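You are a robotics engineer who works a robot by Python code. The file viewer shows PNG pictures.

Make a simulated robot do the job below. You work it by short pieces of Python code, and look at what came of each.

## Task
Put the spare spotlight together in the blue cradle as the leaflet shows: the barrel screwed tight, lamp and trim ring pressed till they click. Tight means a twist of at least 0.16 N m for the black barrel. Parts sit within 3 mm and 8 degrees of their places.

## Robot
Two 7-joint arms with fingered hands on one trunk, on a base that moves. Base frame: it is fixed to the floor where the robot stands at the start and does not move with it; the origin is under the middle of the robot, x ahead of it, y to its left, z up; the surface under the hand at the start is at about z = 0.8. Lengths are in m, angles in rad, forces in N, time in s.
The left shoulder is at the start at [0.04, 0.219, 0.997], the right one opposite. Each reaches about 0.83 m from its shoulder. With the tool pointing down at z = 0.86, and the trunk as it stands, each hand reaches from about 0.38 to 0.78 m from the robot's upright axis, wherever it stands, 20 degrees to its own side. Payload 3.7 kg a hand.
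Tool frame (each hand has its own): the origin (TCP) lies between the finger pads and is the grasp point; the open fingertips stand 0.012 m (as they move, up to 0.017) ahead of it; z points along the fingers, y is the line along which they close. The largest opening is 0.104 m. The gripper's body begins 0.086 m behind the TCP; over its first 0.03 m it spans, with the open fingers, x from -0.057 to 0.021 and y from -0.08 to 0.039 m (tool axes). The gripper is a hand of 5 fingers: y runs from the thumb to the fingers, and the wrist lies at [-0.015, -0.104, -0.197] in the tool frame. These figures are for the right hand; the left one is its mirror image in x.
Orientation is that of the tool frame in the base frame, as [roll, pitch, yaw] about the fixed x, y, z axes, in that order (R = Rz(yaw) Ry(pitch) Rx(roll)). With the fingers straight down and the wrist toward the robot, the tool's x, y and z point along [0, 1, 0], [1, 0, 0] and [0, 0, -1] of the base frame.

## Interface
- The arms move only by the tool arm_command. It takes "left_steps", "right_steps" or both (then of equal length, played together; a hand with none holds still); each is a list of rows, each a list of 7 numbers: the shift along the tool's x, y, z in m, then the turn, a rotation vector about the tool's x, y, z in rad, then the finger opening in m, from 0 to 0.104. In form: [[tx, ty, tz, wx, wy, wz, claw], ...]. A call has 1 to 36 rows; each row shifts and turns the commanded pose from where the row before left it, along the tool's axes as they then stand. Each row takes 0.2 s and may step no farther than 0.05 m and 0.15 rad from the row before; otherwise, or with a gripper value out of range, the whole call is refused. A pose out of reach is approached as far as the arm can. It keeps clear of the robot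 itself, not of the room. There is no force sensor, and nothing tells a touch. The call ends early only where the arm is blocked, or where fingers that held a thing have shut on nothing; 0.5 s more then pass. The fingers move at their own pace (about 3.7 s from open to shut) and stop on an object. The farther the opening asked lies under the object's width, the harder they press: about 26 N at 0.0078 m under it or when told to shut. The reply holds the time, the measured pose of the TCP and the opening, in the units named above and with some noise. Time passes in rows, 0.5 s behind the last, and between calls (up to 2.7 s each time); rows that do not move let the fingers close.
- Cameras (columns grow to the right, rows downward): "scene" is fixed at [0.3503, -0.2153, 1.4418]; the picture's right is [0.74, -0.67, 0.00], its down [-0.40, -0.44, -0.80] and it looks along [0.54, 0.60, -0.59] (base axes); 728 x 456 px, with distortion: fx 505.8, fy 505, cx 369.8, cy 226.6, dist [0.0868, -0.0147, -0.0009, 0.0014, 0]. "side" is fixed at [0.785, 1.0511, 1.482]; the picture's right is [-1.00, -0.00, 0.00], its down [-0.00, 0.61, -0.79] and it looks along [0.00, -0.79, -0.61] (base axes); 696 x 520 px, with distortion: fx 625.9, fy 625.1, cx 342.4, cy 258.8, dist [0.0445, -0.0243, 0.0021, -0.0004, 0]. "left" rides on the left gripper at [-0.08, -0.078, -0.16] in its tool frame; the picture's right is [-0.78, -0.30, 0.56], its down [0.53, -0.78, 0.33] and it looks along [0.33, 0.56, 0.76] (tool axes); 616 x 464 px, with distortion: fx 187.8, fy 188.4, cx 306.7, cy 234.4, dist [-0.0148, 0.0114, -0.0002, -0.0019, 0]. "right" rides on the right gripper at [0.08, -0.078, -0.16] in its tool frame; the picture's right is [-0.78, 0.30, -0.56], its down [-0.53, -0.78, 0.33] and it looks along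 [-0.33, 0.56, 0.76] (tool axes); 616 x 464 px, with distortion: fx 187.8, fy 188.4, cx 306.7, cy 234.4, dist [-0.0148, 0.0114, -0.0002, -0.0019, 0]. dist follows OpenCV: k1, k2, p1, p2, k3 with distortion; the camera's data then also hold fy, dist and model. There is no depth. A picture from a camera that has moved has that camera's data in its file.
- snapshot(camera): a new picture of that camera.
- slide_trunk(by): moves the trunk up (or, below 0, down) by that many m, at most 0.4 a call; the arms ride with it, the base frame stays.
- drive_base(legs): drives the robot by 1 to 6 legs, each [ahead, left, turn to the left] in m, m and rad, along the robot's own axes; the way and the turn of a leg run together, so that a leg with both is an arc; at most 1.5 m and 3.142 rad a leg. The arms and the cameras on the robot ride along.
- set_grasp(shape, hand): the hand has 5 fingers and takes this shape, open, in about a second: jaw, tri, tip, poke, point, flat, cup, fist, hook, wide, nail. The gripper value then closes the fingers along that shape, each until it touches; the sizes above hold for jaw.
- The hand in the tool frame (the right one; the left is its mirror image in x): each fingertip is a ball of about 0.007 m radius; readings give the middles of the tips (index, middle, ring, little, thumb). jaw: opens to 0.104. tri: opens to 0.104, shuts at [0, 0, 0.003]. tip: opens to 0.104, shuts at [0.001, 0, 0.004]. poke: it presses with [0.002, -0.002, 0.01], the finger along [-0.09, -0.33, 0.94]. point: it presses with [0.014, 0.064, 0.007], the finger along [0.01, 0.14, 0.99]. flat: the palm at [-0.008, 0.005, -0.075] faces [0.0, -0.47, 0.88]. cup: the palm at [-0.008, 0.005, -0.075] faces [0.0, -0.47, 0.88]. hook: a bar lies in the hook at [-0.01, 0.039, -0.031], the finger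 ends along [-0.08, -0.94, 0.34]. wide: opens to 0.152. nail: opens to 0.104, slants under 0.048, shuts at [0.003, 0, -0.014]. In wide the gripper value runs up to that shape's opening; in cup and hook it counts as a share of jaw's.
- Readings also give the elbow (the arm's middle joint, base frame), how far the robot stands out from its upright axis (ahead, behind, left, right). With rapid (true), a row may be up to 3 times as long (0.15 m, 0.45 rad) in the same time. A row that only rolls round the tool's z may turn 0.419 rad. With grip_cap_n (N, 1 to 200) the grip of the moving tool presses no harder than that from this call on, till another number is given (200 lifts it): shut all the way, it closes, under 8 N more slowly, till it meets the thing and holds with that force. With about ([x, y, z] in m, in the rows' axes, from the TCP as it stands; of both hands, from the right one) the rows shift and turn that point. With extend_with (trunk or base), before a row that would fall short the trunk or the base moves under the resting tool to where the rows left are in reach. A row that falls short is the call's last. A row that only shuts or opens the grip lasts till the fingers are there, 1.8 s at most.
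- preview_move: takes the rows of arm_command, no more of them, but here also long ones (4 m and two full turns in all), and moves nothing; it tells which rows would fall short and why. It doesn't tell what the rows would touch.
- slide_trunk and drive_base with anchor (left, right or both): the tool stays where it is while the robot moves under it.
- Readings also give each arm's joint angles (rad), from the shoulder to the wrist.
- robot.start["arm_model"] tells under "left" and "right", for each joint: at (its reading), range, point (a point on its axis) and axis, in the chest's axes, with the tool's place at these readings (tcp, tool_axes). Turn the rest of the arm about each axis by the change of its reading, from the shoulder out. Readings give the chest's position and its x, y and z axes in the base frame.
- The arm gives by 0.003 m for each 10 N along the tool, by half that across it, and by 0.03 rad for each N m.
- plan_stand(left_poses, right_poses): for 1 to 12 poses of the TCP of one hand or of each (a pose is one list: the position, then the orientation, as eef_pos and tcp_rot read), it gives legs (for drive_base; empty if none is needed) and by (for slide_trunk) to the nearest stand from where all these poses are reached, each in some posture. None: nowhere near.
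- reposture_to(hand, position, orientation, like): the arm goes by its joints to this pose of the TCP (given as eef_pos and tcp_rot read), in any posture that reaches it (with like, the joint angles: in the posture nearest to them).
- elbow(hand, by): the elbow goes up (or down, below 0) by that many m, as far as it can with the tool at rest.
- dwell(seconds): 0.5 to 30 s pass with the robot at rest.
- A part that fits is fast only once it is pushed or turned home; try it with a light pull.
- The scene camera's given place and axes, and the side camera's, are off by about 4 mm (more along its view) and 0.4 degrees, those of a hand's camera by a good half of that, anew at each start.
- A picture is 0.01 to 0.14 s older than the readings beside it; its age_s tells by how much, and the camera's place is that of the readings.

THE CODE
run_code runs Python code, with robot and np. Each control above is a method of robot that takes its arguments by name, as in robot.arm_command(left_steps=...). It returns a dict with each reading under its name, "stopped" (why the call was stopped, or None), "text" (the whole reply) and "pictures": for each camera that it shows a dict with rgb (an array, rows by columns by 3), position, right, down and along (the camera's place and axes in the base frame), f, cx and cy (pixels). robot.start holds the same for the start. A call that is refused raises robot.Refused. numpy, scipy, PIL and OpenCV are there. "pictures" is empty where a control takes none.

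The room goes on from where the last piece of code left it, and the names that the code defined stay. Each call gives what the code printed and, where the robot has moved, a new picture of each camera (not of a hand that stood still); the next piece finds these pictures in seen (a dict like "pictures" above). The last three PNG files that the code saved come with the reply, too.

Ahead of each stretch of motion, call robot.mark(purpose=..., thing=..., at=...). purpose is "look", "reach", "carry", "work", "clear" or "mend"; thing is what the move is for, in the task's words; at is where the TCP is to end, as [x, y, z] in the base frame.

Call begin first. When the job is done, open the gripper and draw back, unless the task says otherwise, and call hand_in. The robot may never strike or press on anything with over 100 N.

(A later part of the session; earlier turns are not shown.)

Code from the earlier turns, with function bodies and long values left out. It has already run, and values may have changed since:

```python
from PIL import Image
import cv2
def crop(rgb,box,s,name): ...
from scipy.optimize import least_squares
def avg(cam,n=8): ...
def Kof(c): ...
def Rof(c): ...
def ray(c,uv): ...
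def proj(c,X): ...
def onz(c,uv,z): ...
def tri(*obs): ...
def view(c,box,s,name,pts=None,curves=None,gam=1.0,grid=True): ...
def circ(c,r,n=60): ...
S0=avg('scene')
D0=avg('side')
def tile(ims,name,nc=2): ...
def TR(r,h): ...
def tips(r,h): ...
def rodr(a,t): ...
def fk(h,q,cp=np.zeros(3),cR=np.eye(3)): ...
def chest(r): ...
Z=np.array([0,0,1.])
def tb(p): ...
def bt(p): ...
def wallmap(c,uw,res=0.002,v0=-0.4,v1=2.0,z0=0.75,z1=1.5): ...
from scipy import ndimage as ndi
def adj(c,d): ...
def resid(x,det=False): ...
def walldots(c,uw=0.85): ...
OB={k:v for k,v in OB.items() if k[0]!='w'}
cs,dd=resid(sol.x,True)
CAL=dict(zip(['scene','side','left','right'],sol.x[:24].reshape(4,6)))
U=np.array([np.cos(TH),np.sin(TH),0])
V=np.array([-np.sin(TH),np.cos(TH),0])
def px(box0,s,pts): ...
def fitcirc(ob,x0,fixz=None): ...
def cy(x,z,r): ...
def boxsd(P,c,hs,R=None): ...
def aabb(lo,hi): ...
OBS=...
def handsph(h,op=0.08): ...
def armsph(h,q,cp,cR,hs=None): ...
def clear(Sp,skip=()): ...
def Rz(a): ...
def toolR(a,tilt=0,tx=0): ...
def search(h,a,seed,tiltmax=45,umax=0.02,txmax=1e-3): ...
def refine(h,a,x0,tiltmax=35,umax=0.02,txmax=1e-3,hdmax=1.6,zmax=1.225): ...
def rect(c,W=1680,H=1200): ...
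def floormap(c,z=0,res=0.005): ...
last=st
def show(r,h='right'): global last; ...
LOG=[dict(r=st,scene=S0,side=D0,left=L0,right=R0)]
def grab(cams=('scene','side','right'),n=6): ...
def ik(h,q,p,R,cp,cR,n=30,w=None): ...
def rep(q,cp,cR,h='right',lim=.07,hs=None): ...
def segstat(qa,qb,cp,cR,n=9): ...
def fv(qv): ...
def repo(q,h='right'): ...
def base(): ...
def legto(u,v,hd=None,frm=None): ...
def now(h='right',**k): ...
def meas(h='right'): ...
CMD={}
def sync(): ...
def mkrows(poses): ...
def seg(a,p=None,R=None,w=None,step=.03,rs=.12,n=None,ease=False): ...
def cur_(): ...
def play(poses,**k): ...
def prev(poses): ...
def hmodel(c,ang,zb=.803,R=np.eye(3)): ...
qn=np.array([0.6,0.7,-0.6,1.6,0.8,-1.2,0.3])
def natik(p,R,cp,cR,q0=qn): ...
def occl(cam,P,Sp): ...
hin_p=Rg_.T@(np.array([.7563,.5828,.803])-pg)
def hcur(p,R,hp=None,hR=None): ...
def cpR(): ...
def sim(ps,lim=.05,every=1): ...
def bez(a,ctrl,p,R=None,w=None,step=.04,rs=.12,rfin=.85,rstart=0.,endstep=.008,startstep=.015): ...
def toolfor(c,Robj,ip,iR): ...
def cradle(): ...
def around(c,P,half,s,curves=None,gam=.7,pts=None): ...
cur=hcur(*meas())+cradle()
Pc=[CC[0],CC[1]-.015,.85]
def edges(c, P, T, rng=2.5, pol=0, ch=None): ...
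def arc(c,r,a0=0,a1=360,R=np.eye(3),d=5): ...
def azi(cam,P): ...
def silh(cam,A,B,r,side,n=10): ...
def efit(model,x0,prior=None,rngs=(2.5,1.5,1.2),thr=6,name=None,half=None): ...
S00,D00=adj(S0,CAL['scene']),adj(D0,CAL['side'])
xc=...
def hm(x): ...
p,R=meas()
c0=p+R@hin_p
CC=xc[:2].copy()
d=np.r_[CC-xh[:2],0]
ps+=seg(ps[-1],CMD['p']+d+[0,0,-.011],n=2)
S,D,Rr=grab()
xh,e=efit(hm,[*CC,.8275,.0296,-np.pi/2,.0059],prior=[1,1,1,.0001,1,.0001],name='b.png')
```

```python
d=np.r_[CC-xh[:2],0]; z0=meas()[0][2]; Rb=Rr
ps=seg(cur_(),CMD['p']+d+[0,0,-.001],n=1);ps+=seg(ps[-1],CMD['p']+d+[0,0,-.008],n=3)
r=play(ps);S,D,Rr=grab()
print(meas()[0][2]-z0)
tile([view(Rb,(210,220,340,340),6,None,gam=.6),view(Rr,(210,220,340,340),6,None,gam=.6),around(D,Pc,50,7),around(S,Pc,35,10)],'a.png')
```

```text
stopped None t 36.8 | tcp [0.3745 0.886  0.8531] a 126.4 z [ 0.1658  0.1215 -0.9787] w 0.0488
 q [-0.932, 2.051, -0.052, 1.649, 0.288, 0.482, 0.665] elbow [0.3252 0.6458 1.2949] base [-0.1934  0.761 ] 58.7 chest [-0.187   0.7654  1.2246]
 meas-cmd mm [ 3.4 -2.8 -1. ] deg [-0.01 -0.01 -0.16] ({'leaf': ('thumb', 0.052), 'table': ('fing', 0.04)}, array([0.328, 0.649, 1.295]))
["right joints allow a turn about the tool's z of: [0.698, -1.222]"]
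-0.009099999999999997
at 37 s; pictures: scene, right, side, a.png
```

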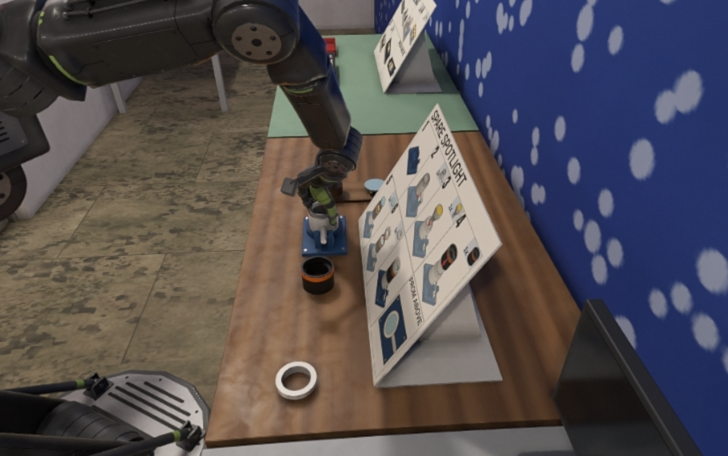

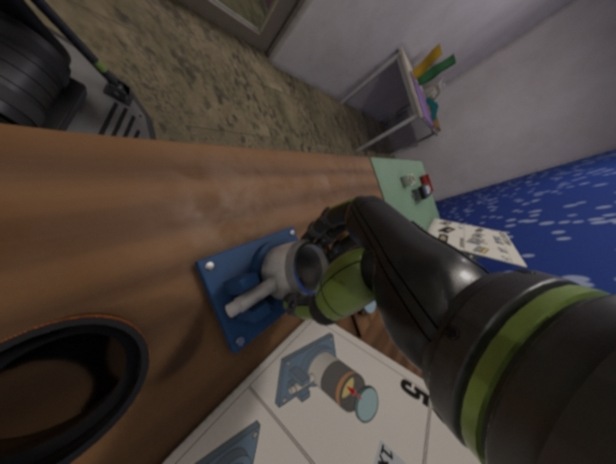

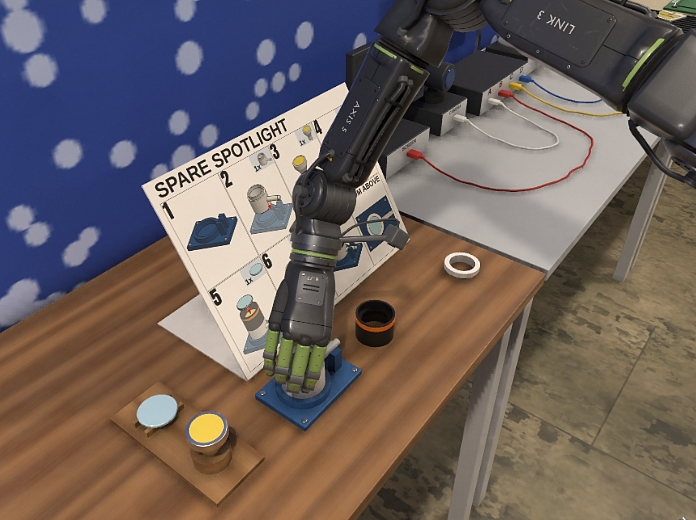

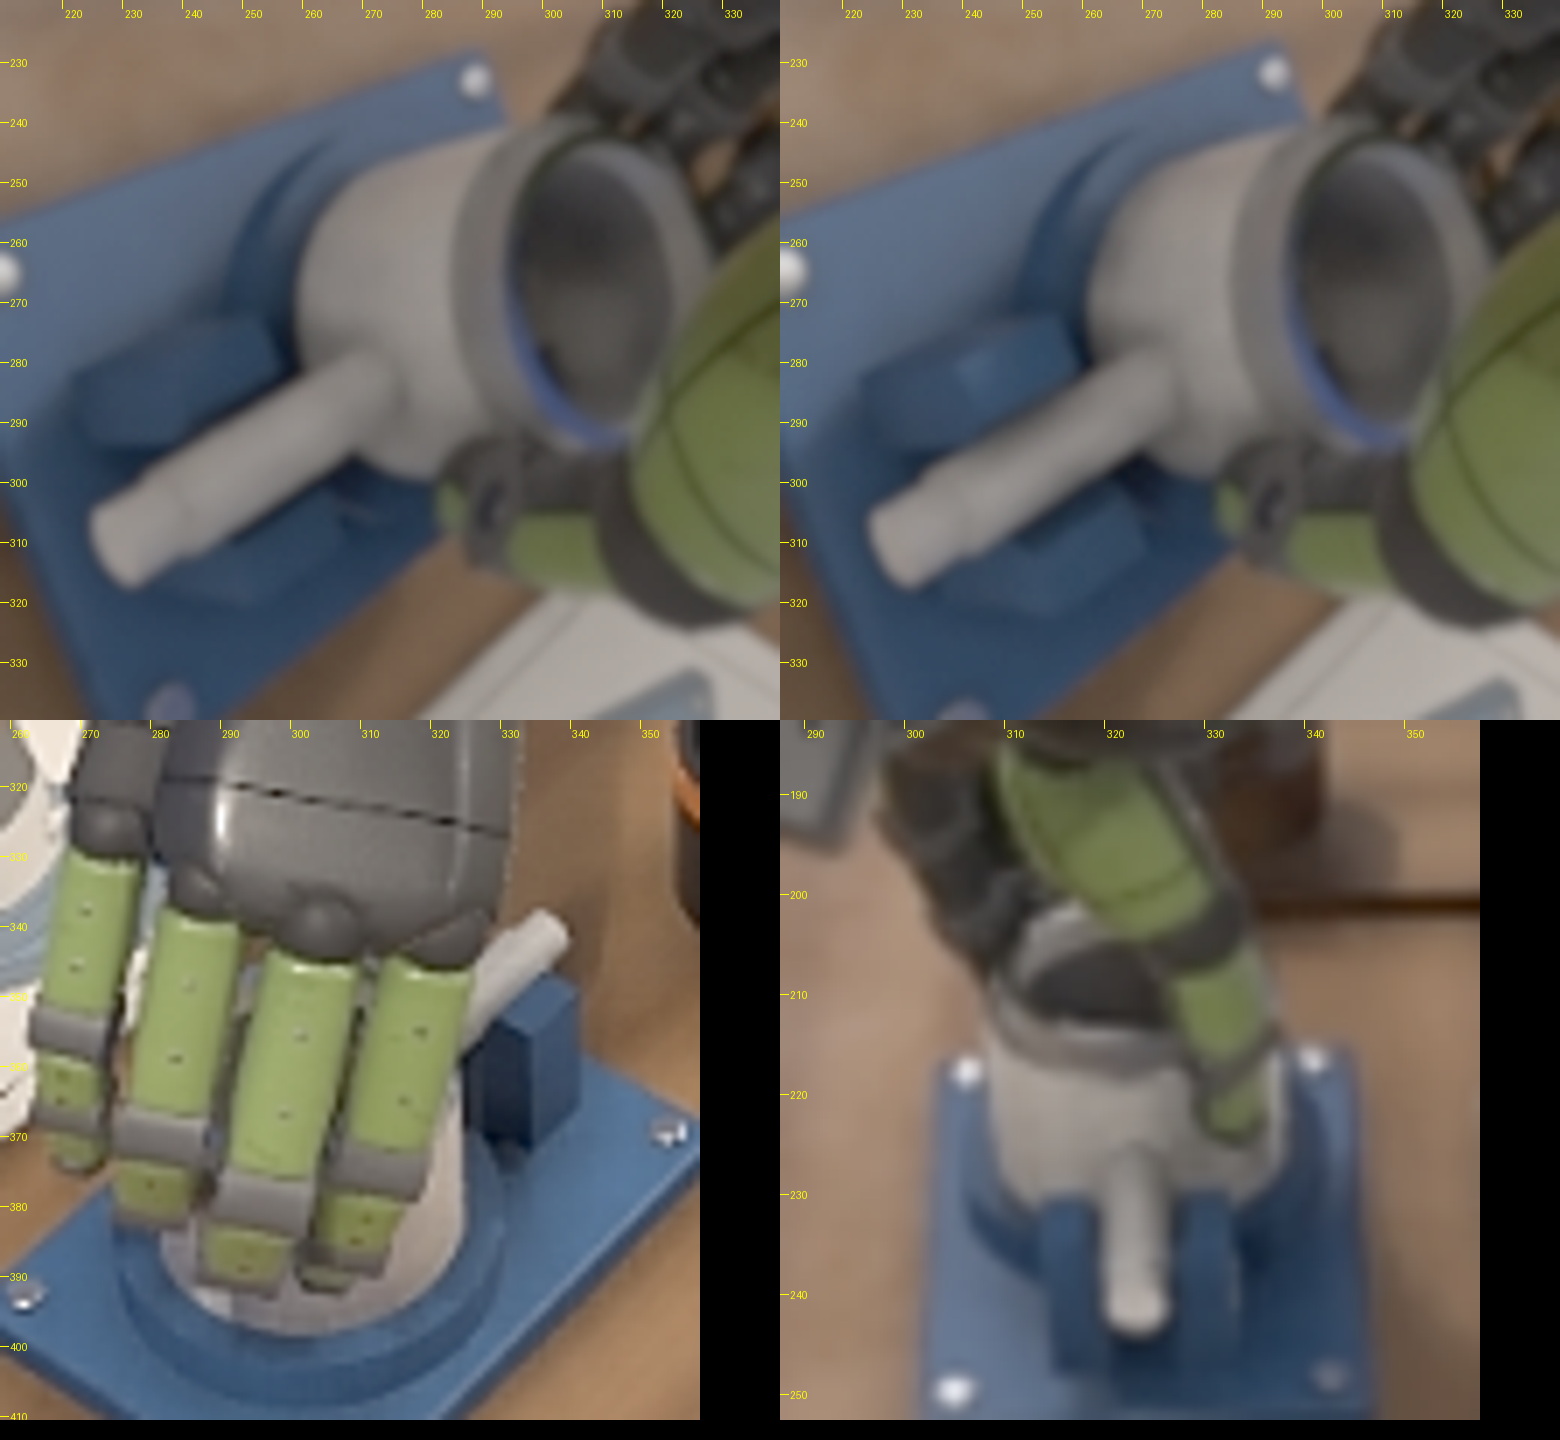

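```python
r=play(seg(cur_(),CMD['p']+[0,0,-.008],n=3));S,D,Rr=grab()
a=view(Rr,(210,220,340,340),6,None,gam=.6)
robot.mark(purpose='clear',thing='housing',at=bt(meas()[0]+[0,0,.07]).tolist())
ps=seg(cur_(),w=.068,n=1); ps+=seg(ps[-1],CMD['p']+[0,0,.012],n=1);ps+=seg(ps[-1],CMD['p']+[0,0,.035],n=1);ps+=seg(ps[-1],CMD['p']+[0,.05,.10],n=3)
r=play(ps);S,D,Rr=grab()
tile([a,around(Rr,Pc,50,7),around(D,Pc,50,7),around(S,Pc,35,10)],'a.png')
```

```text
stopped None t 37.9 | tcp [0.3732 0.8873 0.8467] a 126.4 z [ 0.1667  0.1236 -0.9782] w 0.0488
 q [-0.967, 2.044, -0.023, 1.635, 0.29, 0.478, 0.654] elbow [0.3258 0.6495 1.2933] base [-0.1934  0.761 ] 58.7 chest [-0.1878  0.7663  1.2236]
 meas-cmd mm [ 2.1 -1.6  0.6] deg [ 0.11 -0.06 -0.15] ({'leaf': ('thumb', 0.048), 'table': ('fing', 0.033)}, array([0.328, 0.65 , 1.289]))
["right joints allow a turn about the tool's z of: [5.76, -0.873]"]
stopped None t 40.2 | tcp [0.3743 0.9364 0.9467] a 126.3 z [ 0.1659  0.1213 -0.9787] w 0.0684
 q [-0.696, 2.278, -0.171, 1.709, 0.36, 0.555, 0.833] elbow [0.3013 0.6827 1.3709] base [-0.1934  0.761 ] 58.7 chest [-0.1882  0.7663  1.2246]
 meas-cmd mm [ 3.1 -2.4  0.6] deg [-0.01 -0.01 -0.22] ({}, array([0.303, 0.684, 1.369]))
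["right joints allow a turn about the tool's z of: [3.142, -4.538]"]
at 40 s; pictures: scene, right, side, a.png
```

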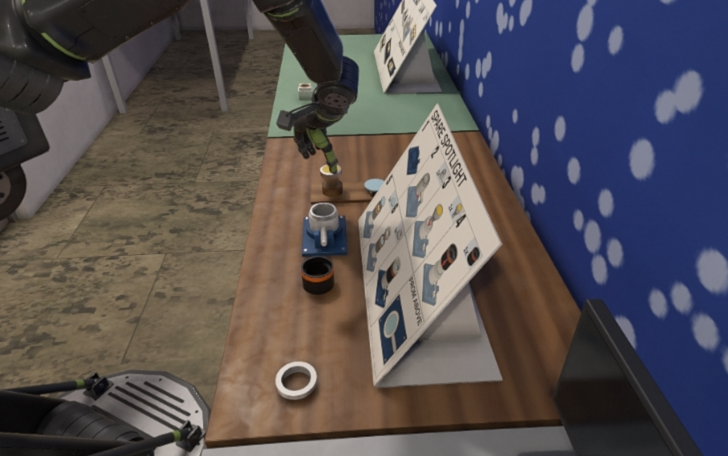

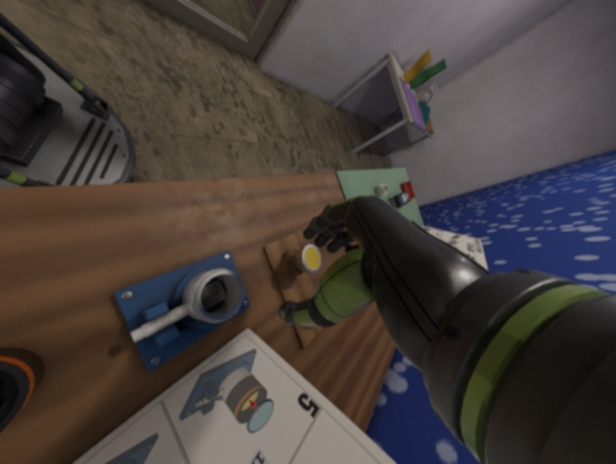

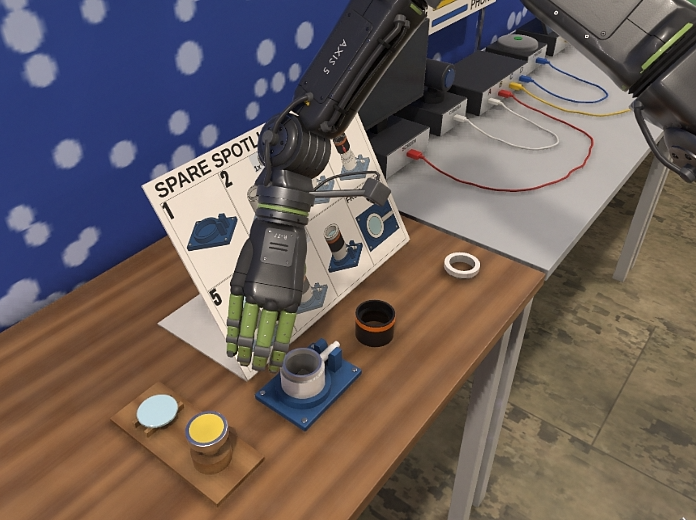

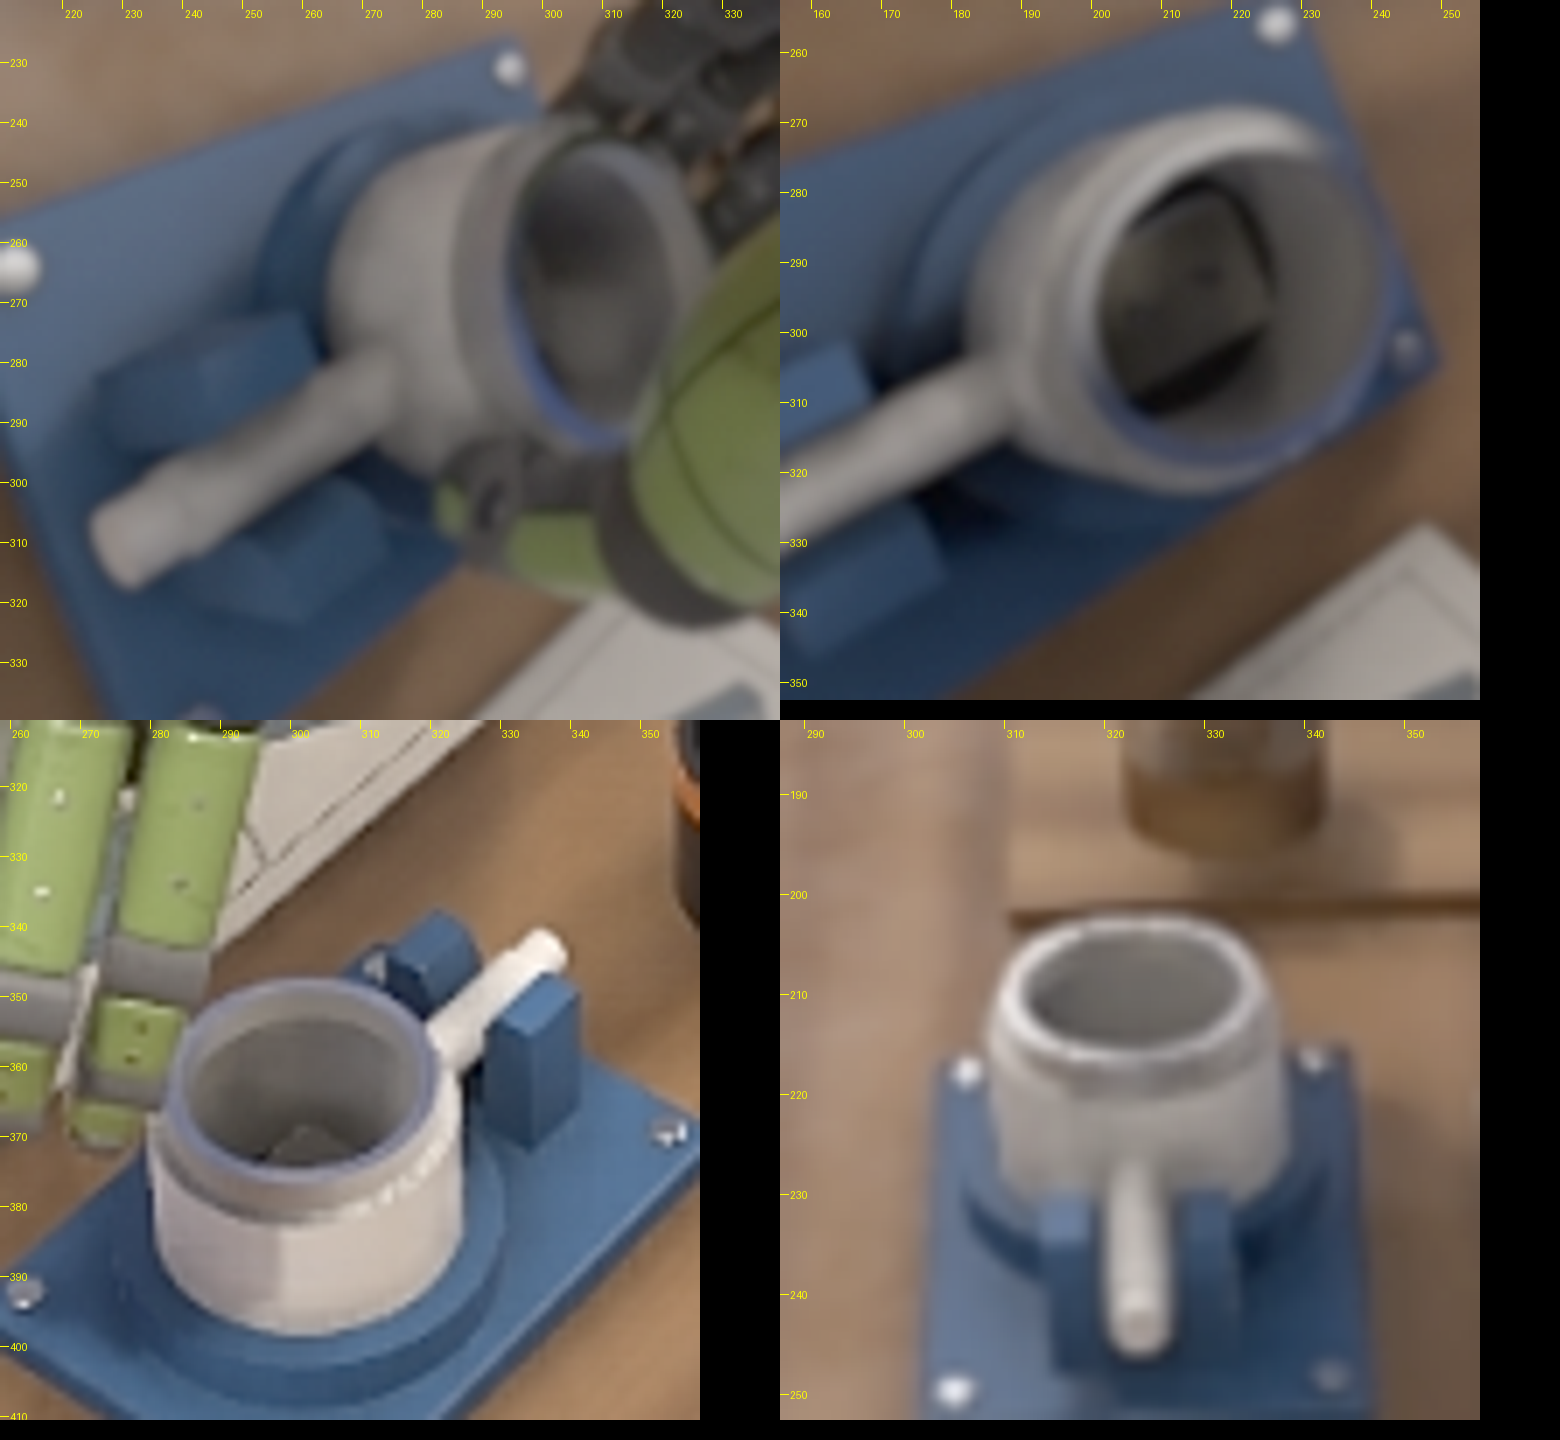

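```python
def patch(c,P,e1,e2,hw,n=61):
    a,b=np.meshgrid(np.linspace(-hw,hw,n),np.linspace(-hw,hw,n)); X=P+a.reshape(-1,1)*e1+b.reshape(-1,1)*e2
    Y=(X-c['position'])@Rof(c).T
    if Y[:,2].min()<.03 or np.abs(Y[:,:2]/Y[:,2:]).max()>1.8: return None
    p=proj(c,X);H,W=c['rgb'].shape[:2]
    if p.min()<2 or p[:,0].max()>W-3 or p[:,1].max()>H-3: return None
    return cv2.remap(c['rgb'].astype('f'),p[:,0].reshape(n,n).astype('f'),p[:,1].reshape(n,n).astype('f'),cv2.INTER_CUBIC),a,b
def blob(c,k,P):
    if k[0]=='w': e1,e2,hw=V,Z,.036
    elif k[0]=='s': e1,e2,hw=U,V,.0065
    else: e1,e2,hw=U,V,.034
    o=patch(c,P,e1,e2,hw)
    if o is None: return None
    m,a,b=o
    g={'w':m[...,0],'s':m[...,0]+m[...,2],'la':m[...,1]-m[...,2],'le':m[...,2]-m[...,0]}[k[0] if k[0]!='l' else k[:2]]
    rr=np.hypot(a,b);bg=np.median(g[rr>hw*.9]);fg=np.median(g[rr<hw*.3]) if k[0]!='s' else g[rr<hw*.6].max()
    if fg-bg<28: return None
    lab,n=ndi.label(g>(fg+bg)/2);l=lab[30,30]
    if l==0: return None
    K=lab==l
    if (K&(rr>hw*.97)).any(): return None
    ev=np.linalg.eigvalsh(np.cov(a[K],b[K]))
    if ev[1]/ev[0]>(1.2 if k[0]=='l' else 1.6) or K.sum()*(hw/30)**2<.96*4*np.pi*np.sqrt(ev.prod()): return None
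    return proj(c,P+a[K].mean()*e1+b[K].mean()*e2)
fk_=[k for k in dd if k[0]=='w' or k in('s1','s2','s3','s4','lamp','lens')]
nm={'S':'scene','D':'side','L':'left','R':'right'}
O2=[(0,nm[c],k,p) for k in OB if k not in('monBL','monTL','stemtip') for c,p in OB[k]]
for i,e in enumerate(LOG[1:],1):
    c=adj(e['right'],CAL['right']);cnt=[]
    for k in fk_:
        p=blob(c,k,dd[k][0])
        if p is not None and np.linalg.norm(p-proj(c,dd[k][0]))<3: O2.append((i,'right',k,p));cnt.append(k)
    print(i,len(cnt),end='; ')
k2=sorted(set(o[2] for o in O2));fr=sorted(set((o[0],o[1]) for o in O2));cn=['scene','side','left','right']
hf=[f for f in fr if f[1] in('left','right')]
G={f:(np.array([k2.index(o[2]) for o in O2 if o[:2]==f]),np.array([o[3] for o in O2 if o[:2]==f])) for f in fr}
wi=[i for i,k in enumerate(k2) if k[0]=='w'];si=[k2.index(k) for k in('s1','s2','s3','s4')]
def res2(x,det=False):
    C=x[:24].reshape(4,6);F=x[26:26+6*len(hf)].reshape(-1,6);X=x[26+6*len(hf):].reshape(-1,3)
    r=[(C/(np.array([[1],[1],[.6],[.6]])*[.003,.003,.005,.005,.005,.005])).ravel(),(F/[.0004,.0004,.0004,.0015,.0015,.0015]).ravel()];ee={}
    for f in fr:
        c=adj(LOG[f[0]][f[1]],C[cn.index(f[1])]+(F[hf.index(f)] if f in hf else 0));e=proj(c,X[G[f][0]])-G[f][1];ee[f]=e;r.append(e.ravel()/.25)
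    t=tb(X[wi]);r.append((t[:,0]-x[24]-x[25]*(t[:,1]-.8))/.0003);r.append((X[si,2]-X[si,2].mean())/.0002)
    return (C,F,X,ee) if det else np.concatenate(r)
so2=least_squares(res2,np.r_[np.ravel([CAL[k] for k in cn]),.825,0,np.zeros(6*len(hf)),np.ravel([dd[k][0] for k in k2])],loss='soft_l1',x_scale=.001,max_nfev=15)
C,F,X,ee=res2(so2.x,True);print();print(C,so2.x[24:26],F.std(0),[round(float(np.abs(e).mean()),2) for e in ee.values()])
for k in ['s1','s2','s3','s4','lamp','lens','ring','barrel']: print(k,tb(X[k2.index(k)]),tb(X[k2.index(k)]-dd[k][0])*1000)
```

```text
1 5; 2 5; 3 7; 4 14; 5 6; 6 4; 7 4; 8 4; 9 3; 10 3; 11 8; 12 2; 13 0; 14 1; 15 2; 16 1; 
[[ 0.0003  0.0006 -0.004   0.0014 -0.0085 -0.0087]
 [ 0.0011 -0.0011  0.0059 -0.0021  0.0027  0.0001]
 [-0.0007  0.0005 -0.0005 -0.0039 -0.0002 -0.0005]
 [ 0.0006  0.002  -0.0003  0.0001  0.0069  0.0012]] [ 0.8246 -0.0007] [0.0001 0.0003 0.0001 0.001  0.0005 0.0006] [0.06, 0.14, 0.09, 0.07, 0.11, 0.19, 0.12, 0.05, 0.06, 0.14, 0.03, 0.03, 0.15, 0.08, 0.07, 0.15, 0.05, 0.03, 0.16]
s1 [0.338  0.9291 0.8154] [-0.5955 -1.9323  1.2134]
s2 [0.4117 0.9293 0.8154] [-0.5974 -1.6265  1.2457]
s3 [0.3379 0.8204 0.8155] [-0.6897 -1.6266  1.311 ]
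s4 [0.4127 0.8197 0.8154] [-0.2321 -2.5723  1.1556]
lamp [0.3927 1.0387 0.8712] [-0.4579 -2.0779  0.8681]
lens [0.4935 1.0379 0.8257] [-0.77   -1.9476  1.3103]
ring [0.3354 0.5159 0.8181] [-0.2055 -1.5766  1.0502]
barrel [0.3643 0.734  0.8449] [-0.3845 -1.7561  1.0775]
at 40 s; pictures: none, as the robot has not moved
```

```python
CAL=dict(zip(cn,C.copy()));KP={k:X[i] for i,k in enumerate(k2)}
def cams(i): return [adj(LOG[i][k],CAL[k]) for k in('scene','side','right')]
S,D,Rr=cams(-1);S00,D00,_=cams(0)
def neckfit(x0,name=None): return efit(lambda x:[(D,arc(x[:3],x[3],120,400)),(D,arc(x[:3],x[4],60,220)),(S,arc(x[:3],x[3],10,170)),(S,arc(x[:3],x[4],180,360))],x0,name=name)
xn,e=neckfit([.376,.887,.862,.025,.0215],'a.png');print('neck',xn,e)
xl,e=efit(lambda x:[(c,arc(x[:3],x[3]),0,[0,1,-1]) for c in(S,D,Rr)],[.3927,1.0387,.871,.0205]);print('lamp',xl,e)
xl2,e=efit(lambda x:[(c,arc(x[:3],x[3]),0,[0,-1,1]) for c in(S,D,Rr)],[.3927,1.0387,.871,.0205]);print('lamp',xl2,e)
xe,e=efit(lambda x:[(D,arc(x[:3],x[3])),(S,arc(x[:3],x[3],40,270))],[.4935,1.038,.8257,.026]);print('lens',xe,e)
X_,e=tri((D,px((258,311),7,(305,1125-720))),(Rr,px((156,253),7,(1205-780,400))));
def topview(c,P,hw,n=500,gam=.55):
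    m=patch(c,bt(P),U,-V,hw,n)[0]; return Image.fromarray(np.clip(255*(np.clip(m,0,255)/255)**gam,0,255).astype(np.uint8))
ims=[topview(c,[*xn[:2],z],.03,400) for c in (D,Rr) for z in(.82,.826,.832)]
tile(ims,'b.png',3)
tile([around(Rr,[.3927,1.0387,.85],35,10),around(cams(1)[2],[.3927,1.0387,.85],35,10),around(cams(5)[2],[.3927,1.0387,.85],35,10),around(S,[.3927,1.0387,.85],25,14)],'c.png')
```

```text
neck [0.3754 0.8875 0.8645 0.026  0.0226] 0.07803040654845007
lamp [0.39   1.0403 0.8754 0.0244] 0.1969332795195377
lamp [0.3924 1.0386 0.8719 0.02  ] 0.1991863075406643
lens [0.4936 1.0376 0.8264 0.0256] 0.10669202561958702
at 40 s; pictures: a.png, b.png, c.png
```

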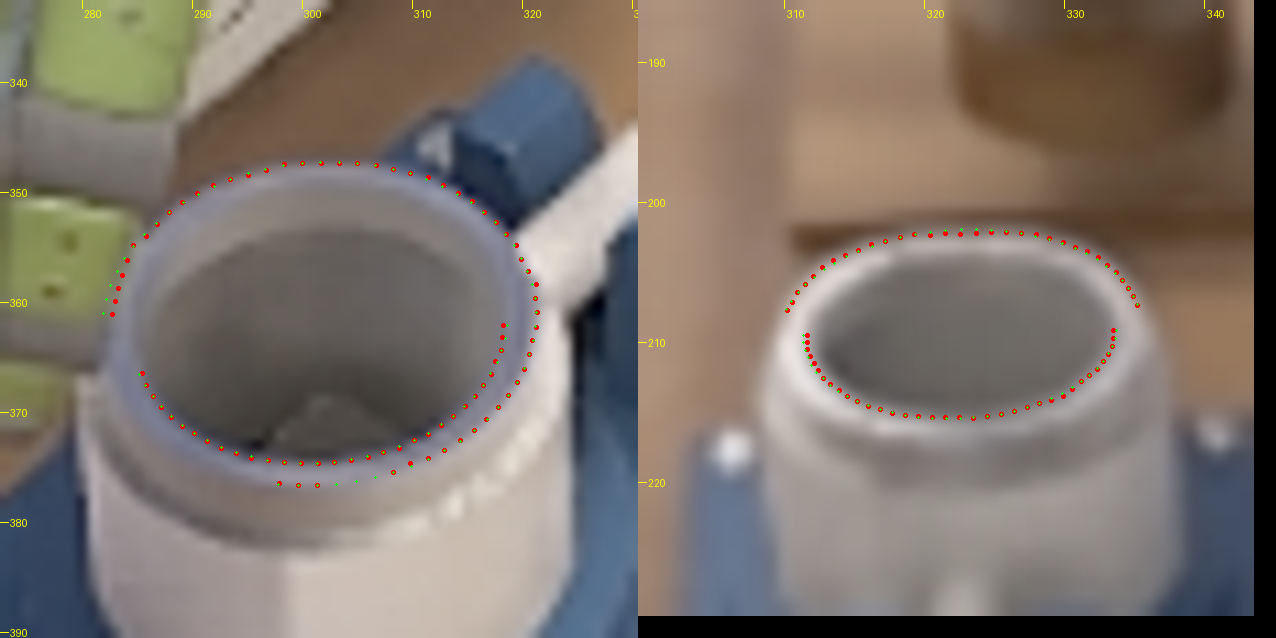

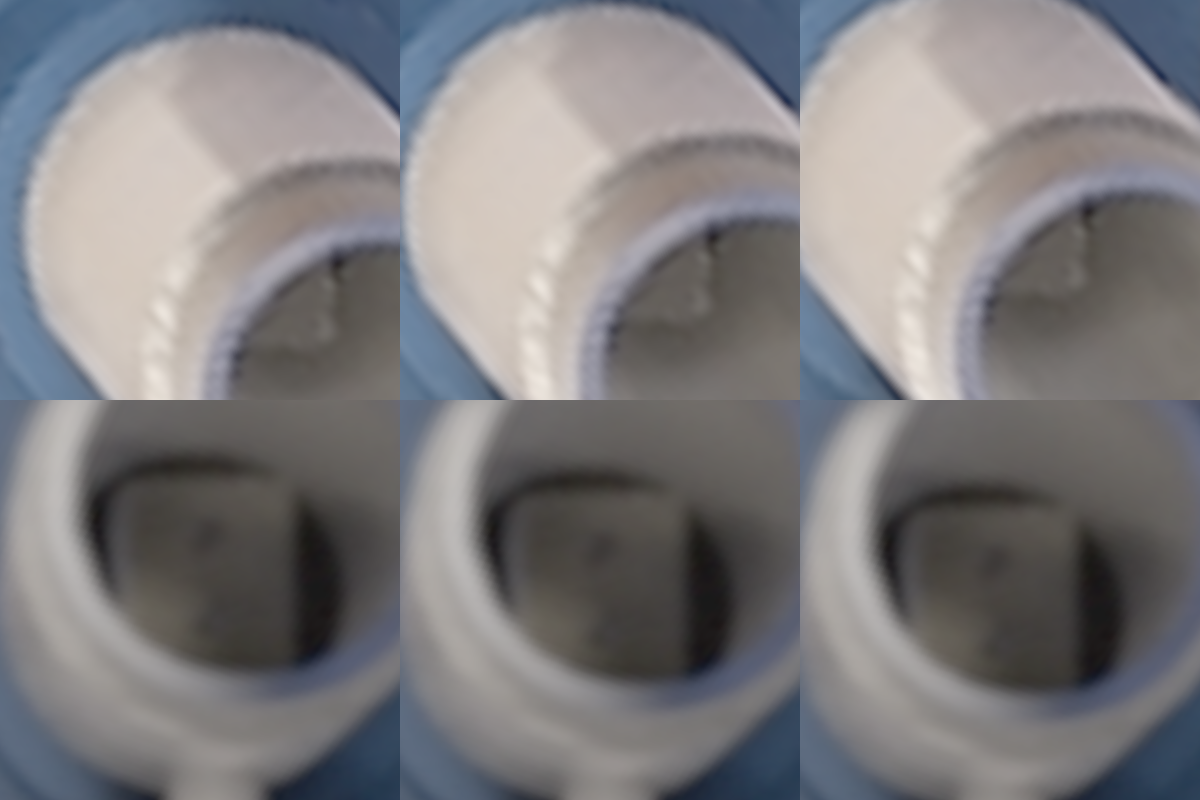

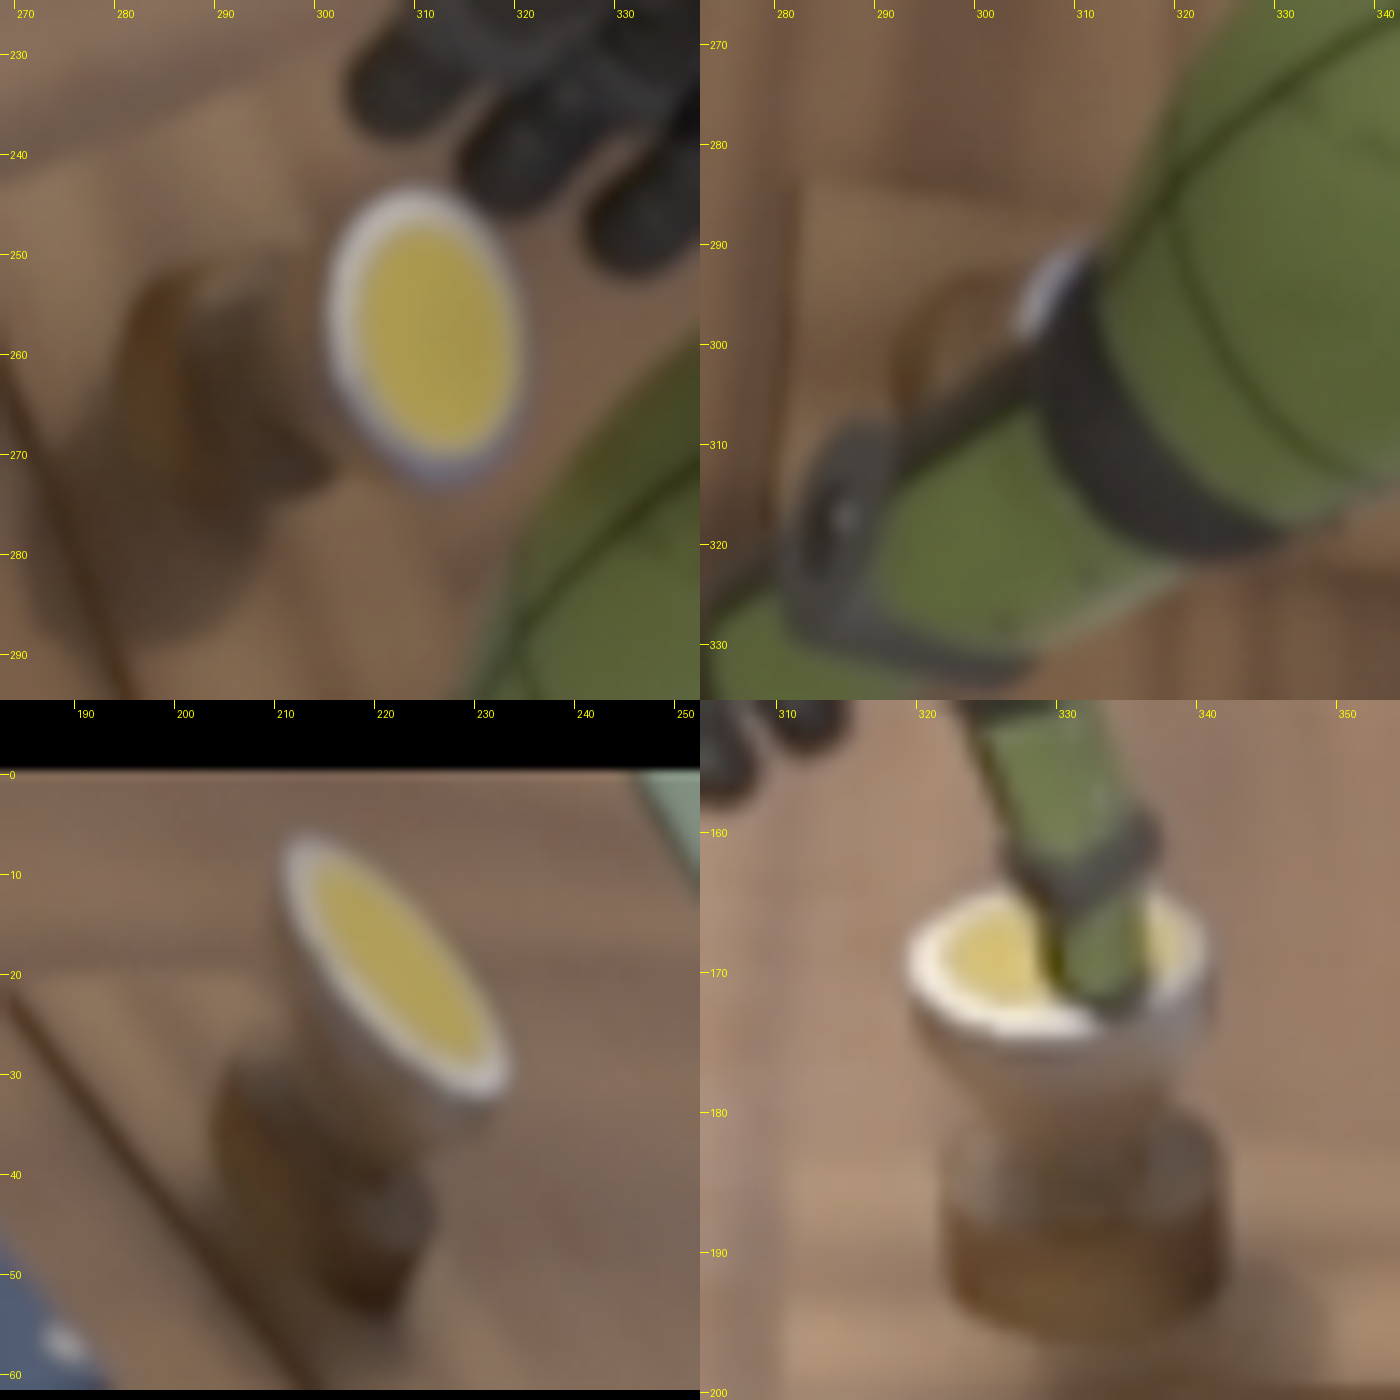

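```python
LP=xl2[:3].copy()
OBS['lamp']=aabb([.365,1.012,.8],[.42,1.065,.873]);OBS['asm']=aabb([.345,.81,.8],[.406,.918,.866])
q0=np.array(last['right_joint angles']);cp,cR=cpR()
for a,zt,seed in[(60,.97,qn),(75,.97,qn),(60,1.0,qn)]:
    q1,e=natik(np.array([*LP[:2],zt]),toolR(a),cp,cR,seed);print(a,q1,segstat(q0,q1,cp,cR,15))
    for t in np.linspace(0,1,7):
        qq=q0*(1-t)+q1*t;o=fk('right',qq,cp,cR); print('  ',o[0],o[1][:,2],rep(qq,cp,cR,lim=.08))
```

```text
60 [ 0.9022  1.1194 -0.8854  1.739   0.9904 -1.1133  0.5452] (np.float64(0.1745773241225285), np.float64(0.0008510480802667031), np.float64(-0.013852096690369482), np.float64(0.4156378111194187))
   [0.3732 0.9361 0.9481] [ 0.1646  0.1217 -0.9788] ({'lamp': ('fing', 0.073), 'asm': ('thumb', 0.071)}, array([0.303, 0.684, 1.369]))
   [0.4645 0.9222 0.9865] [ 0.3682  0.1933 -0.9094] ({'leaf': ('thumb', 0.051)}, array([0.299, 0.61 , 1.354]))
   [0.5208 0.8956 0.998 ] [ 0.4568  0.1637 -0.8744] ({'leaf': ('fing', 0.013), 'wedge': ('thumb', 0.046)}, array([0.296, 0.557, 1.313]))
   [0.5373 0.8872 0.9814] [ 0.4209  0.1149 -0.8998] ({'leaf': ('fing', -0.014), 'wedge': ('thumb', 0.033)}, array([0.296, 0.534, 1.257]))
   [0.5166 0.9152 0.9562] [ 0.2919  0.0886 -0.9523] ({'leaf': ('fing', -0.01), 'wedge': ('thumb', 0.065)}, array([0.303, 0.545, 1.2  ]))
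   [0.465  0.9737 0.9477] [ 0.1273  0.0652 -0.9897] ({'leaf': ('palm', 0.047), 'asm': ('thumb', 0.074)}, array([0.313, 0.586, 1.158]))
   [0.3924 1.0386 0.97  ] [ 0. -0. -1.] ({}, array([0.323, 0.65 , 1.14 ]))
75 [ 0.9006  1.1303 -0.8662  1.658   1.2153 -1.0334  0.155 ] (np.float64(0.18991789426023584), np.float64(7.619553008686442e-05), np.float64(-0.01402571167309608), np.float64(0.4493278106757669))
   [0.3732 0.9361 0.9481] [ 0.1646  0.1217 -0.9788] ({'lamp': ('fing', 0.073), 'asm': ('thumb', 0.071)}, array([0.303, 0.684, 1.369]))
   [0.4703 0.9253 0.9919] [ 0.3907  0.2129 -0.8955] ({'leaf': ('thumb', 0.047)}, array([0.299, 0.61 , 1.355]))
   [0.5318 0.8957 1.0068] [ 0.4983  0.1742 -0.8494] ({'leaf': ('fing', 0.011), 'wedge': ('thumb', 0.044)}, array([0.296, 0.557, 1.315]))
   [0.5508 0.8828 0.9889] [ 0.466   0.108  -0.8782] ({'leaf': ('fing', -0.011), 'wedge': ('thumb', 0.024)}, array([0.296, 0.534, 1.259]))
   [0.5289 0.9092 0.9596] [ 0.3265  0.0737 -0.9423] ({'leaf': ('fing', -0.009), 'wedge': ('thumb', 0.046)}, array([0.303, 0.544, 1.203]))
   [0.4725 0.97   0.9478] [ 0.1442  0.0545 -0.9881] ({'leaf': ('palm', 0.047), 'asm': ('thumb', 0.08)}, array([0.313, 0.584, 1.16 ]))
   [0.3924 1.0386 0.97  ] [ 0. -0. -1.] ({}, array([0.323, 0.647, 1.142]))
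60 [ 1.0097  1.1413 -0.9353  1.7528  1.0471 -1.1586  0.5464] (np.float64(0.18153295734543146), np.float64(0.0), np.float64(-0.011325562269655837), np.float64(0.4225427106013615))
   [0.3732 0.9361 0.9481] [ 0.1646  0.1217 -0.9788] ({'lamp': ('fing', 0.073), 'asm': ('thumb', 0.071)}, array([0.303, 0.684, 1.369]))
   [0.4677 0.9227 0.9922] [ 0.3767  0.1954 -0.9055] ({'leaf': ('thumb', 0.051)}, array([0.298, 0.608, 1.357]))
   [0.5251 0.8953 1.0081] [ 0.4653  0.1646 -0.8697] ({'leaf': ('fing', 0.013), 'wedge': ('thumb', 0.051)}, array([0.294, 0.554, 1.316]))
   [0.5411 0.8874 0.9945] [ 0.423   0.1184 -0.8984] ({'leaf': ('fing', -0.011), 'wedge': ('thumb', 0.037)}, array([0.295, 0.532, 1.261]))
   [0.5189 0.9174 0.9731] [ 0.2862  0.0972 -0.9532] ({'leaf': ('fing', -0.005), 'wedge': ('thumb', 0.065)}, array([0.303, 0.544, 1.206]))
   [0.4656 0.9769 0.9707] [ 0.1188  0.074  -0.9902] ({'leaf': ('palm', 0.056)}, array([0.316, 0.587, 1.167]))
   [0.3924 1.0386 1.    ] [ 0. -0. -1.] ({}, array([0.328, 0.651, 1.157]))
at 40 s; pictures: none, as the robot has not moved
```

```python
q1,e=natik(np.array([*LP[:2],.945]),toolR(60),cp,cR,qn)
def fv(qv):
    a=segstat(q0,qv,cp,cR);b=segstat(qv,q1,cp,cR)
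    return np.r_[(qv-q0)*.1,(qv-q1)*.1,[max(0,x[1]-.005)*20 for x in(a,b)],[max(0,.065-x[2])*20 for x in(a,b)],(a[3]+b[3])*1.5]
s=least_squares(fv,(q0+q1)/2,max_nfev=60); qv=s.x
print(qv,q1,segstat(q0,qv,cp,cR),segstat(qv,q1,cp,cR))
for qa,qb in((q0,qv),(qv,q1)):
    for t in np.linspace(0,1,5):
        qq=qa*(1-t)+qb*t;o=fk('right',qq,cp,cR); print(o[0],o[1][:,2],rep(qq,cp,cR,lim=.1))
```

```text
[-0.0506  1.5561 -0.2972  2.0191  0.7171 -0.3284  0.8309] [ 0.8167  1.0944 -0.8433  1.7201  0.9429 -1.0773  0.5395] (np.float64(0.03877616755644841), np.float64(0.0), np.float64(0.07703768156954247), np.float64(0.09545758497457182)) (np.float64(0.039713829779896834), np.float64(0.005370272081411942), np.float64(0.059405145761843255), np.float64(0.11286592936625009))
[0.3732 0.9361 0.9481] [ 0.1646  0.1217 -0.9788] ({'leaf': ('thumb', 0.1), 'lamp': ('fing', 0.073), 'asm': ('thumb', 0.071)}, array([0.303, 0.684, 1.369]))
[0.3989 0.9419 0.964 ] [ 0.2156  0.2149 -0.9525] ({'leaf': ('thumb', 0.092), 'lamp': ('fing', 0.088), 'asm': ('thumb', 0.081)}, array([0.305, 0.625, 1.349]))
[0.4096 0.9472 0.9727] [ 0.2243  0.2727 -0.9356] ({'leaf': ('thumb', 0.095), 'asm': ('thumb', 0.084)}, array([0.304, 0.578, 1.314]))
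[0.4018 0.9586 0.9754] [ 0.1803  0.3161 -0.9314] ({'asm': ('thumb', 0.082)}, array([0.302, 0.548, 1.267]))
[0.3741 0.98   0.9774] [ 0.085   0.3568 -0.9303] ({'asm': ('thumb', 0.086)}, array([0.3  , 0.537, 1.214]))
[0.3741 0.98   0.9774] [ 0.085   0.3568 -0.9303] ({'asm': ('thumb', 0.086)}, array([0.3  , 0.537, 1.214]))
[0.4053 0.9795 0.9622] [ 0.1071  0.2881 -0.9516] ({'leaf': ('fing', 0.095), 'lamp': ('fing', 0.093), 'asm': ('thumb', 0.074)}, array([0.301, 0.545, 1.179]))
[0.4152 0.9903 0.9472] [ 0.08    0.206  -0.9753] ({'leaf': ('palm', 0.086), 'lamp': ('fing', 0.075), 'asm': ('thumb', 0.068)}, array([0.305, 0.569, 1.15 ]))
[0.4088 1.0118 0.9396] [ 0.0337  0.1113 -0.9932] ({'lamp': ('fing', 0.062), 'asm': ('thumb', 0.077)}, array([0.312, 0.605, 1.131]))
[0.3924 1.0386 0.945 ] [ 0. -0. -1.] ({'lamp': ('fing', 0.062)}, array([0.319, 0.65 , 1.126]))
at 40 s; pictures: none, as the robot has not moved
```

```python
robot.mark(purpose='reach',thing='lamp',at=bt([*LP[:2],.871]).tolist())
r=repo(qv)
if np.abs(np.array(r['right_joint angles'])-qv).max()<0.3 and r['stopped'] is None:
    r=repo(q1)
S,D,Rr=grab();sync()
cur=[bt(circ(LP,.0203)),bt(circ(LP,.0245)),bt(circ(LP-[0,0,.008],.0245))]
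around(Rr,LP,50,10,cur).save('a.png')
```

```text
stopped None t 42.9 | tcp [0.3752 0.9794 0.977 ] a 69.9 z [ 0.0829  0.3546 -0.9313] w 0.0684
 q [-0.056, 1.573, -0.295, 2.023, 0.712, -0.323, 0.852] elbow [0.2949 0.5359 1.2176] base [-0.1934  0.761 ] 58.7 chest [-0.1892  0.7657  1.2234]
stopped None t 45.2 | tcp [0.3919 1.0373 0.9439] a 60.1 z [-0.0004 -0.0027 -1.    ] w 0.0684
 q [0.84, 1.112, -0.874, 1.733, 0.955, -1.07, 0.552] elbow [0.3182 0.6456 1.1311] base [-0.1934  0.761 ] 58.7 chest [-0.189   0.7663  1.2231]
at 45 s; pictures: scene, right, side, a.png
```

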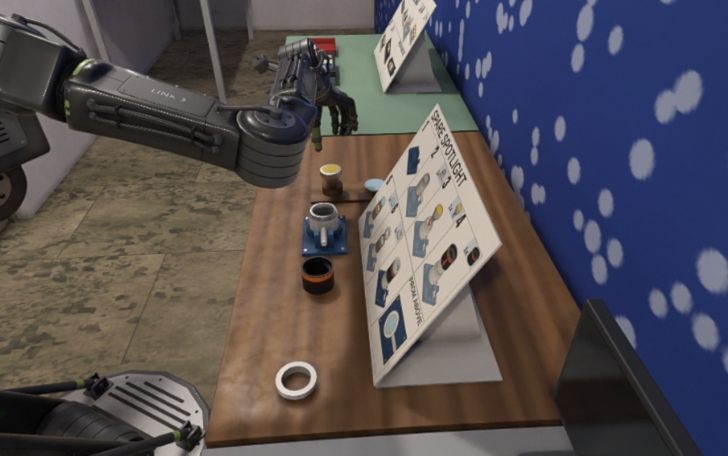

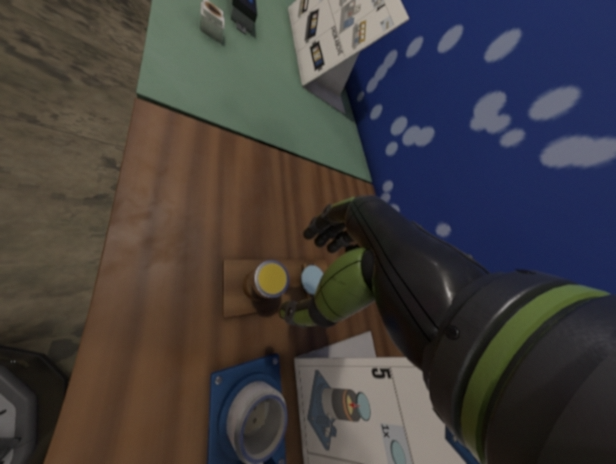

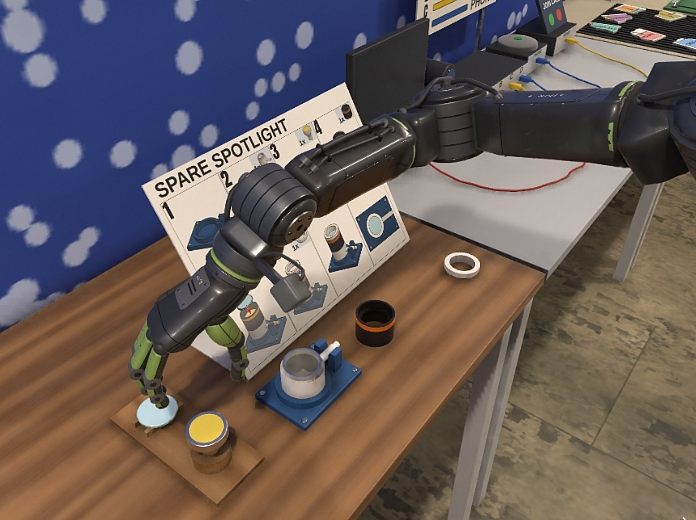

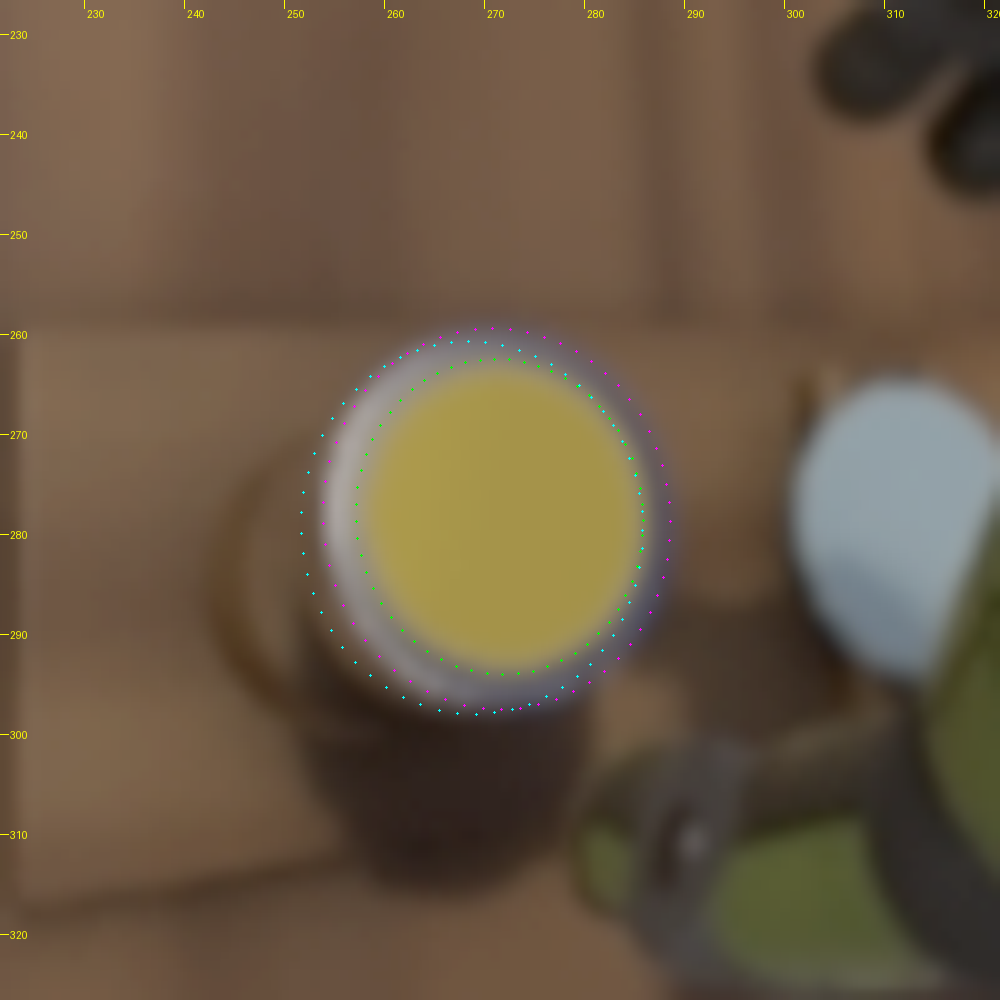

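```python
tile([topview(Rr,[*xn[:2],z],.03,500) for z in(.824,.829)],'b.png')
xk,e=efit(lambda x:[(D,arc(x[:3],x[3],azi(D,LP)-80,azi(D,LP)+80)),(S,arc(x[:3],x[3],-170,-10)),(Rr,arc(x[:3],x[3],azi(Rr,LP)-50,azi(Rr,LP)+30))],[*LP[:2],.81,.024],name='c.png');print(xk,e,LP)
RL=toolR(60); pL=np.r_[LP[:2],.8708]-RL@[-.0015,.0005,0]
ps=seg(cur_(),pL+[0,0,.02],RL,n=3);ps+=seg(ps[-1],pL,n=2)
r=play(ps);S,D,Rr=grab()
print(tb(tips(last,'right'))-LP)
tile([around(c,LP,h,s,cur,pts=proj(c,tips(last,'right'))) for c,h,s in((Rr,55,6),(D,47,7),(S,30,11))],'a.png',3)
```

```text
Traceback (most recent call last):
  File "code47", line 2, in <module>
    tile([topview(Rr,[*xn[:2],z],.03,500) for z in(.824,.829)],'b.png')
          ~~~~~~~^^^^^^^^^^^^^^^^^^^^^^^^
  File "code43", line 12, in topview
    m=patch(c,bt(P),U,-V,hw,n)[0]; return Image.fromarray(np.clip(255*(np.clip(m,0,255)/255)**gam,0,255).astype(np.uint8))
      ~~~~~~~~~~~~~~~~~~~~~~~~^^^
TypeError: 'NoneType' object is not subscriptable
at 45 s; pictures: none, as the robot has not moved
```

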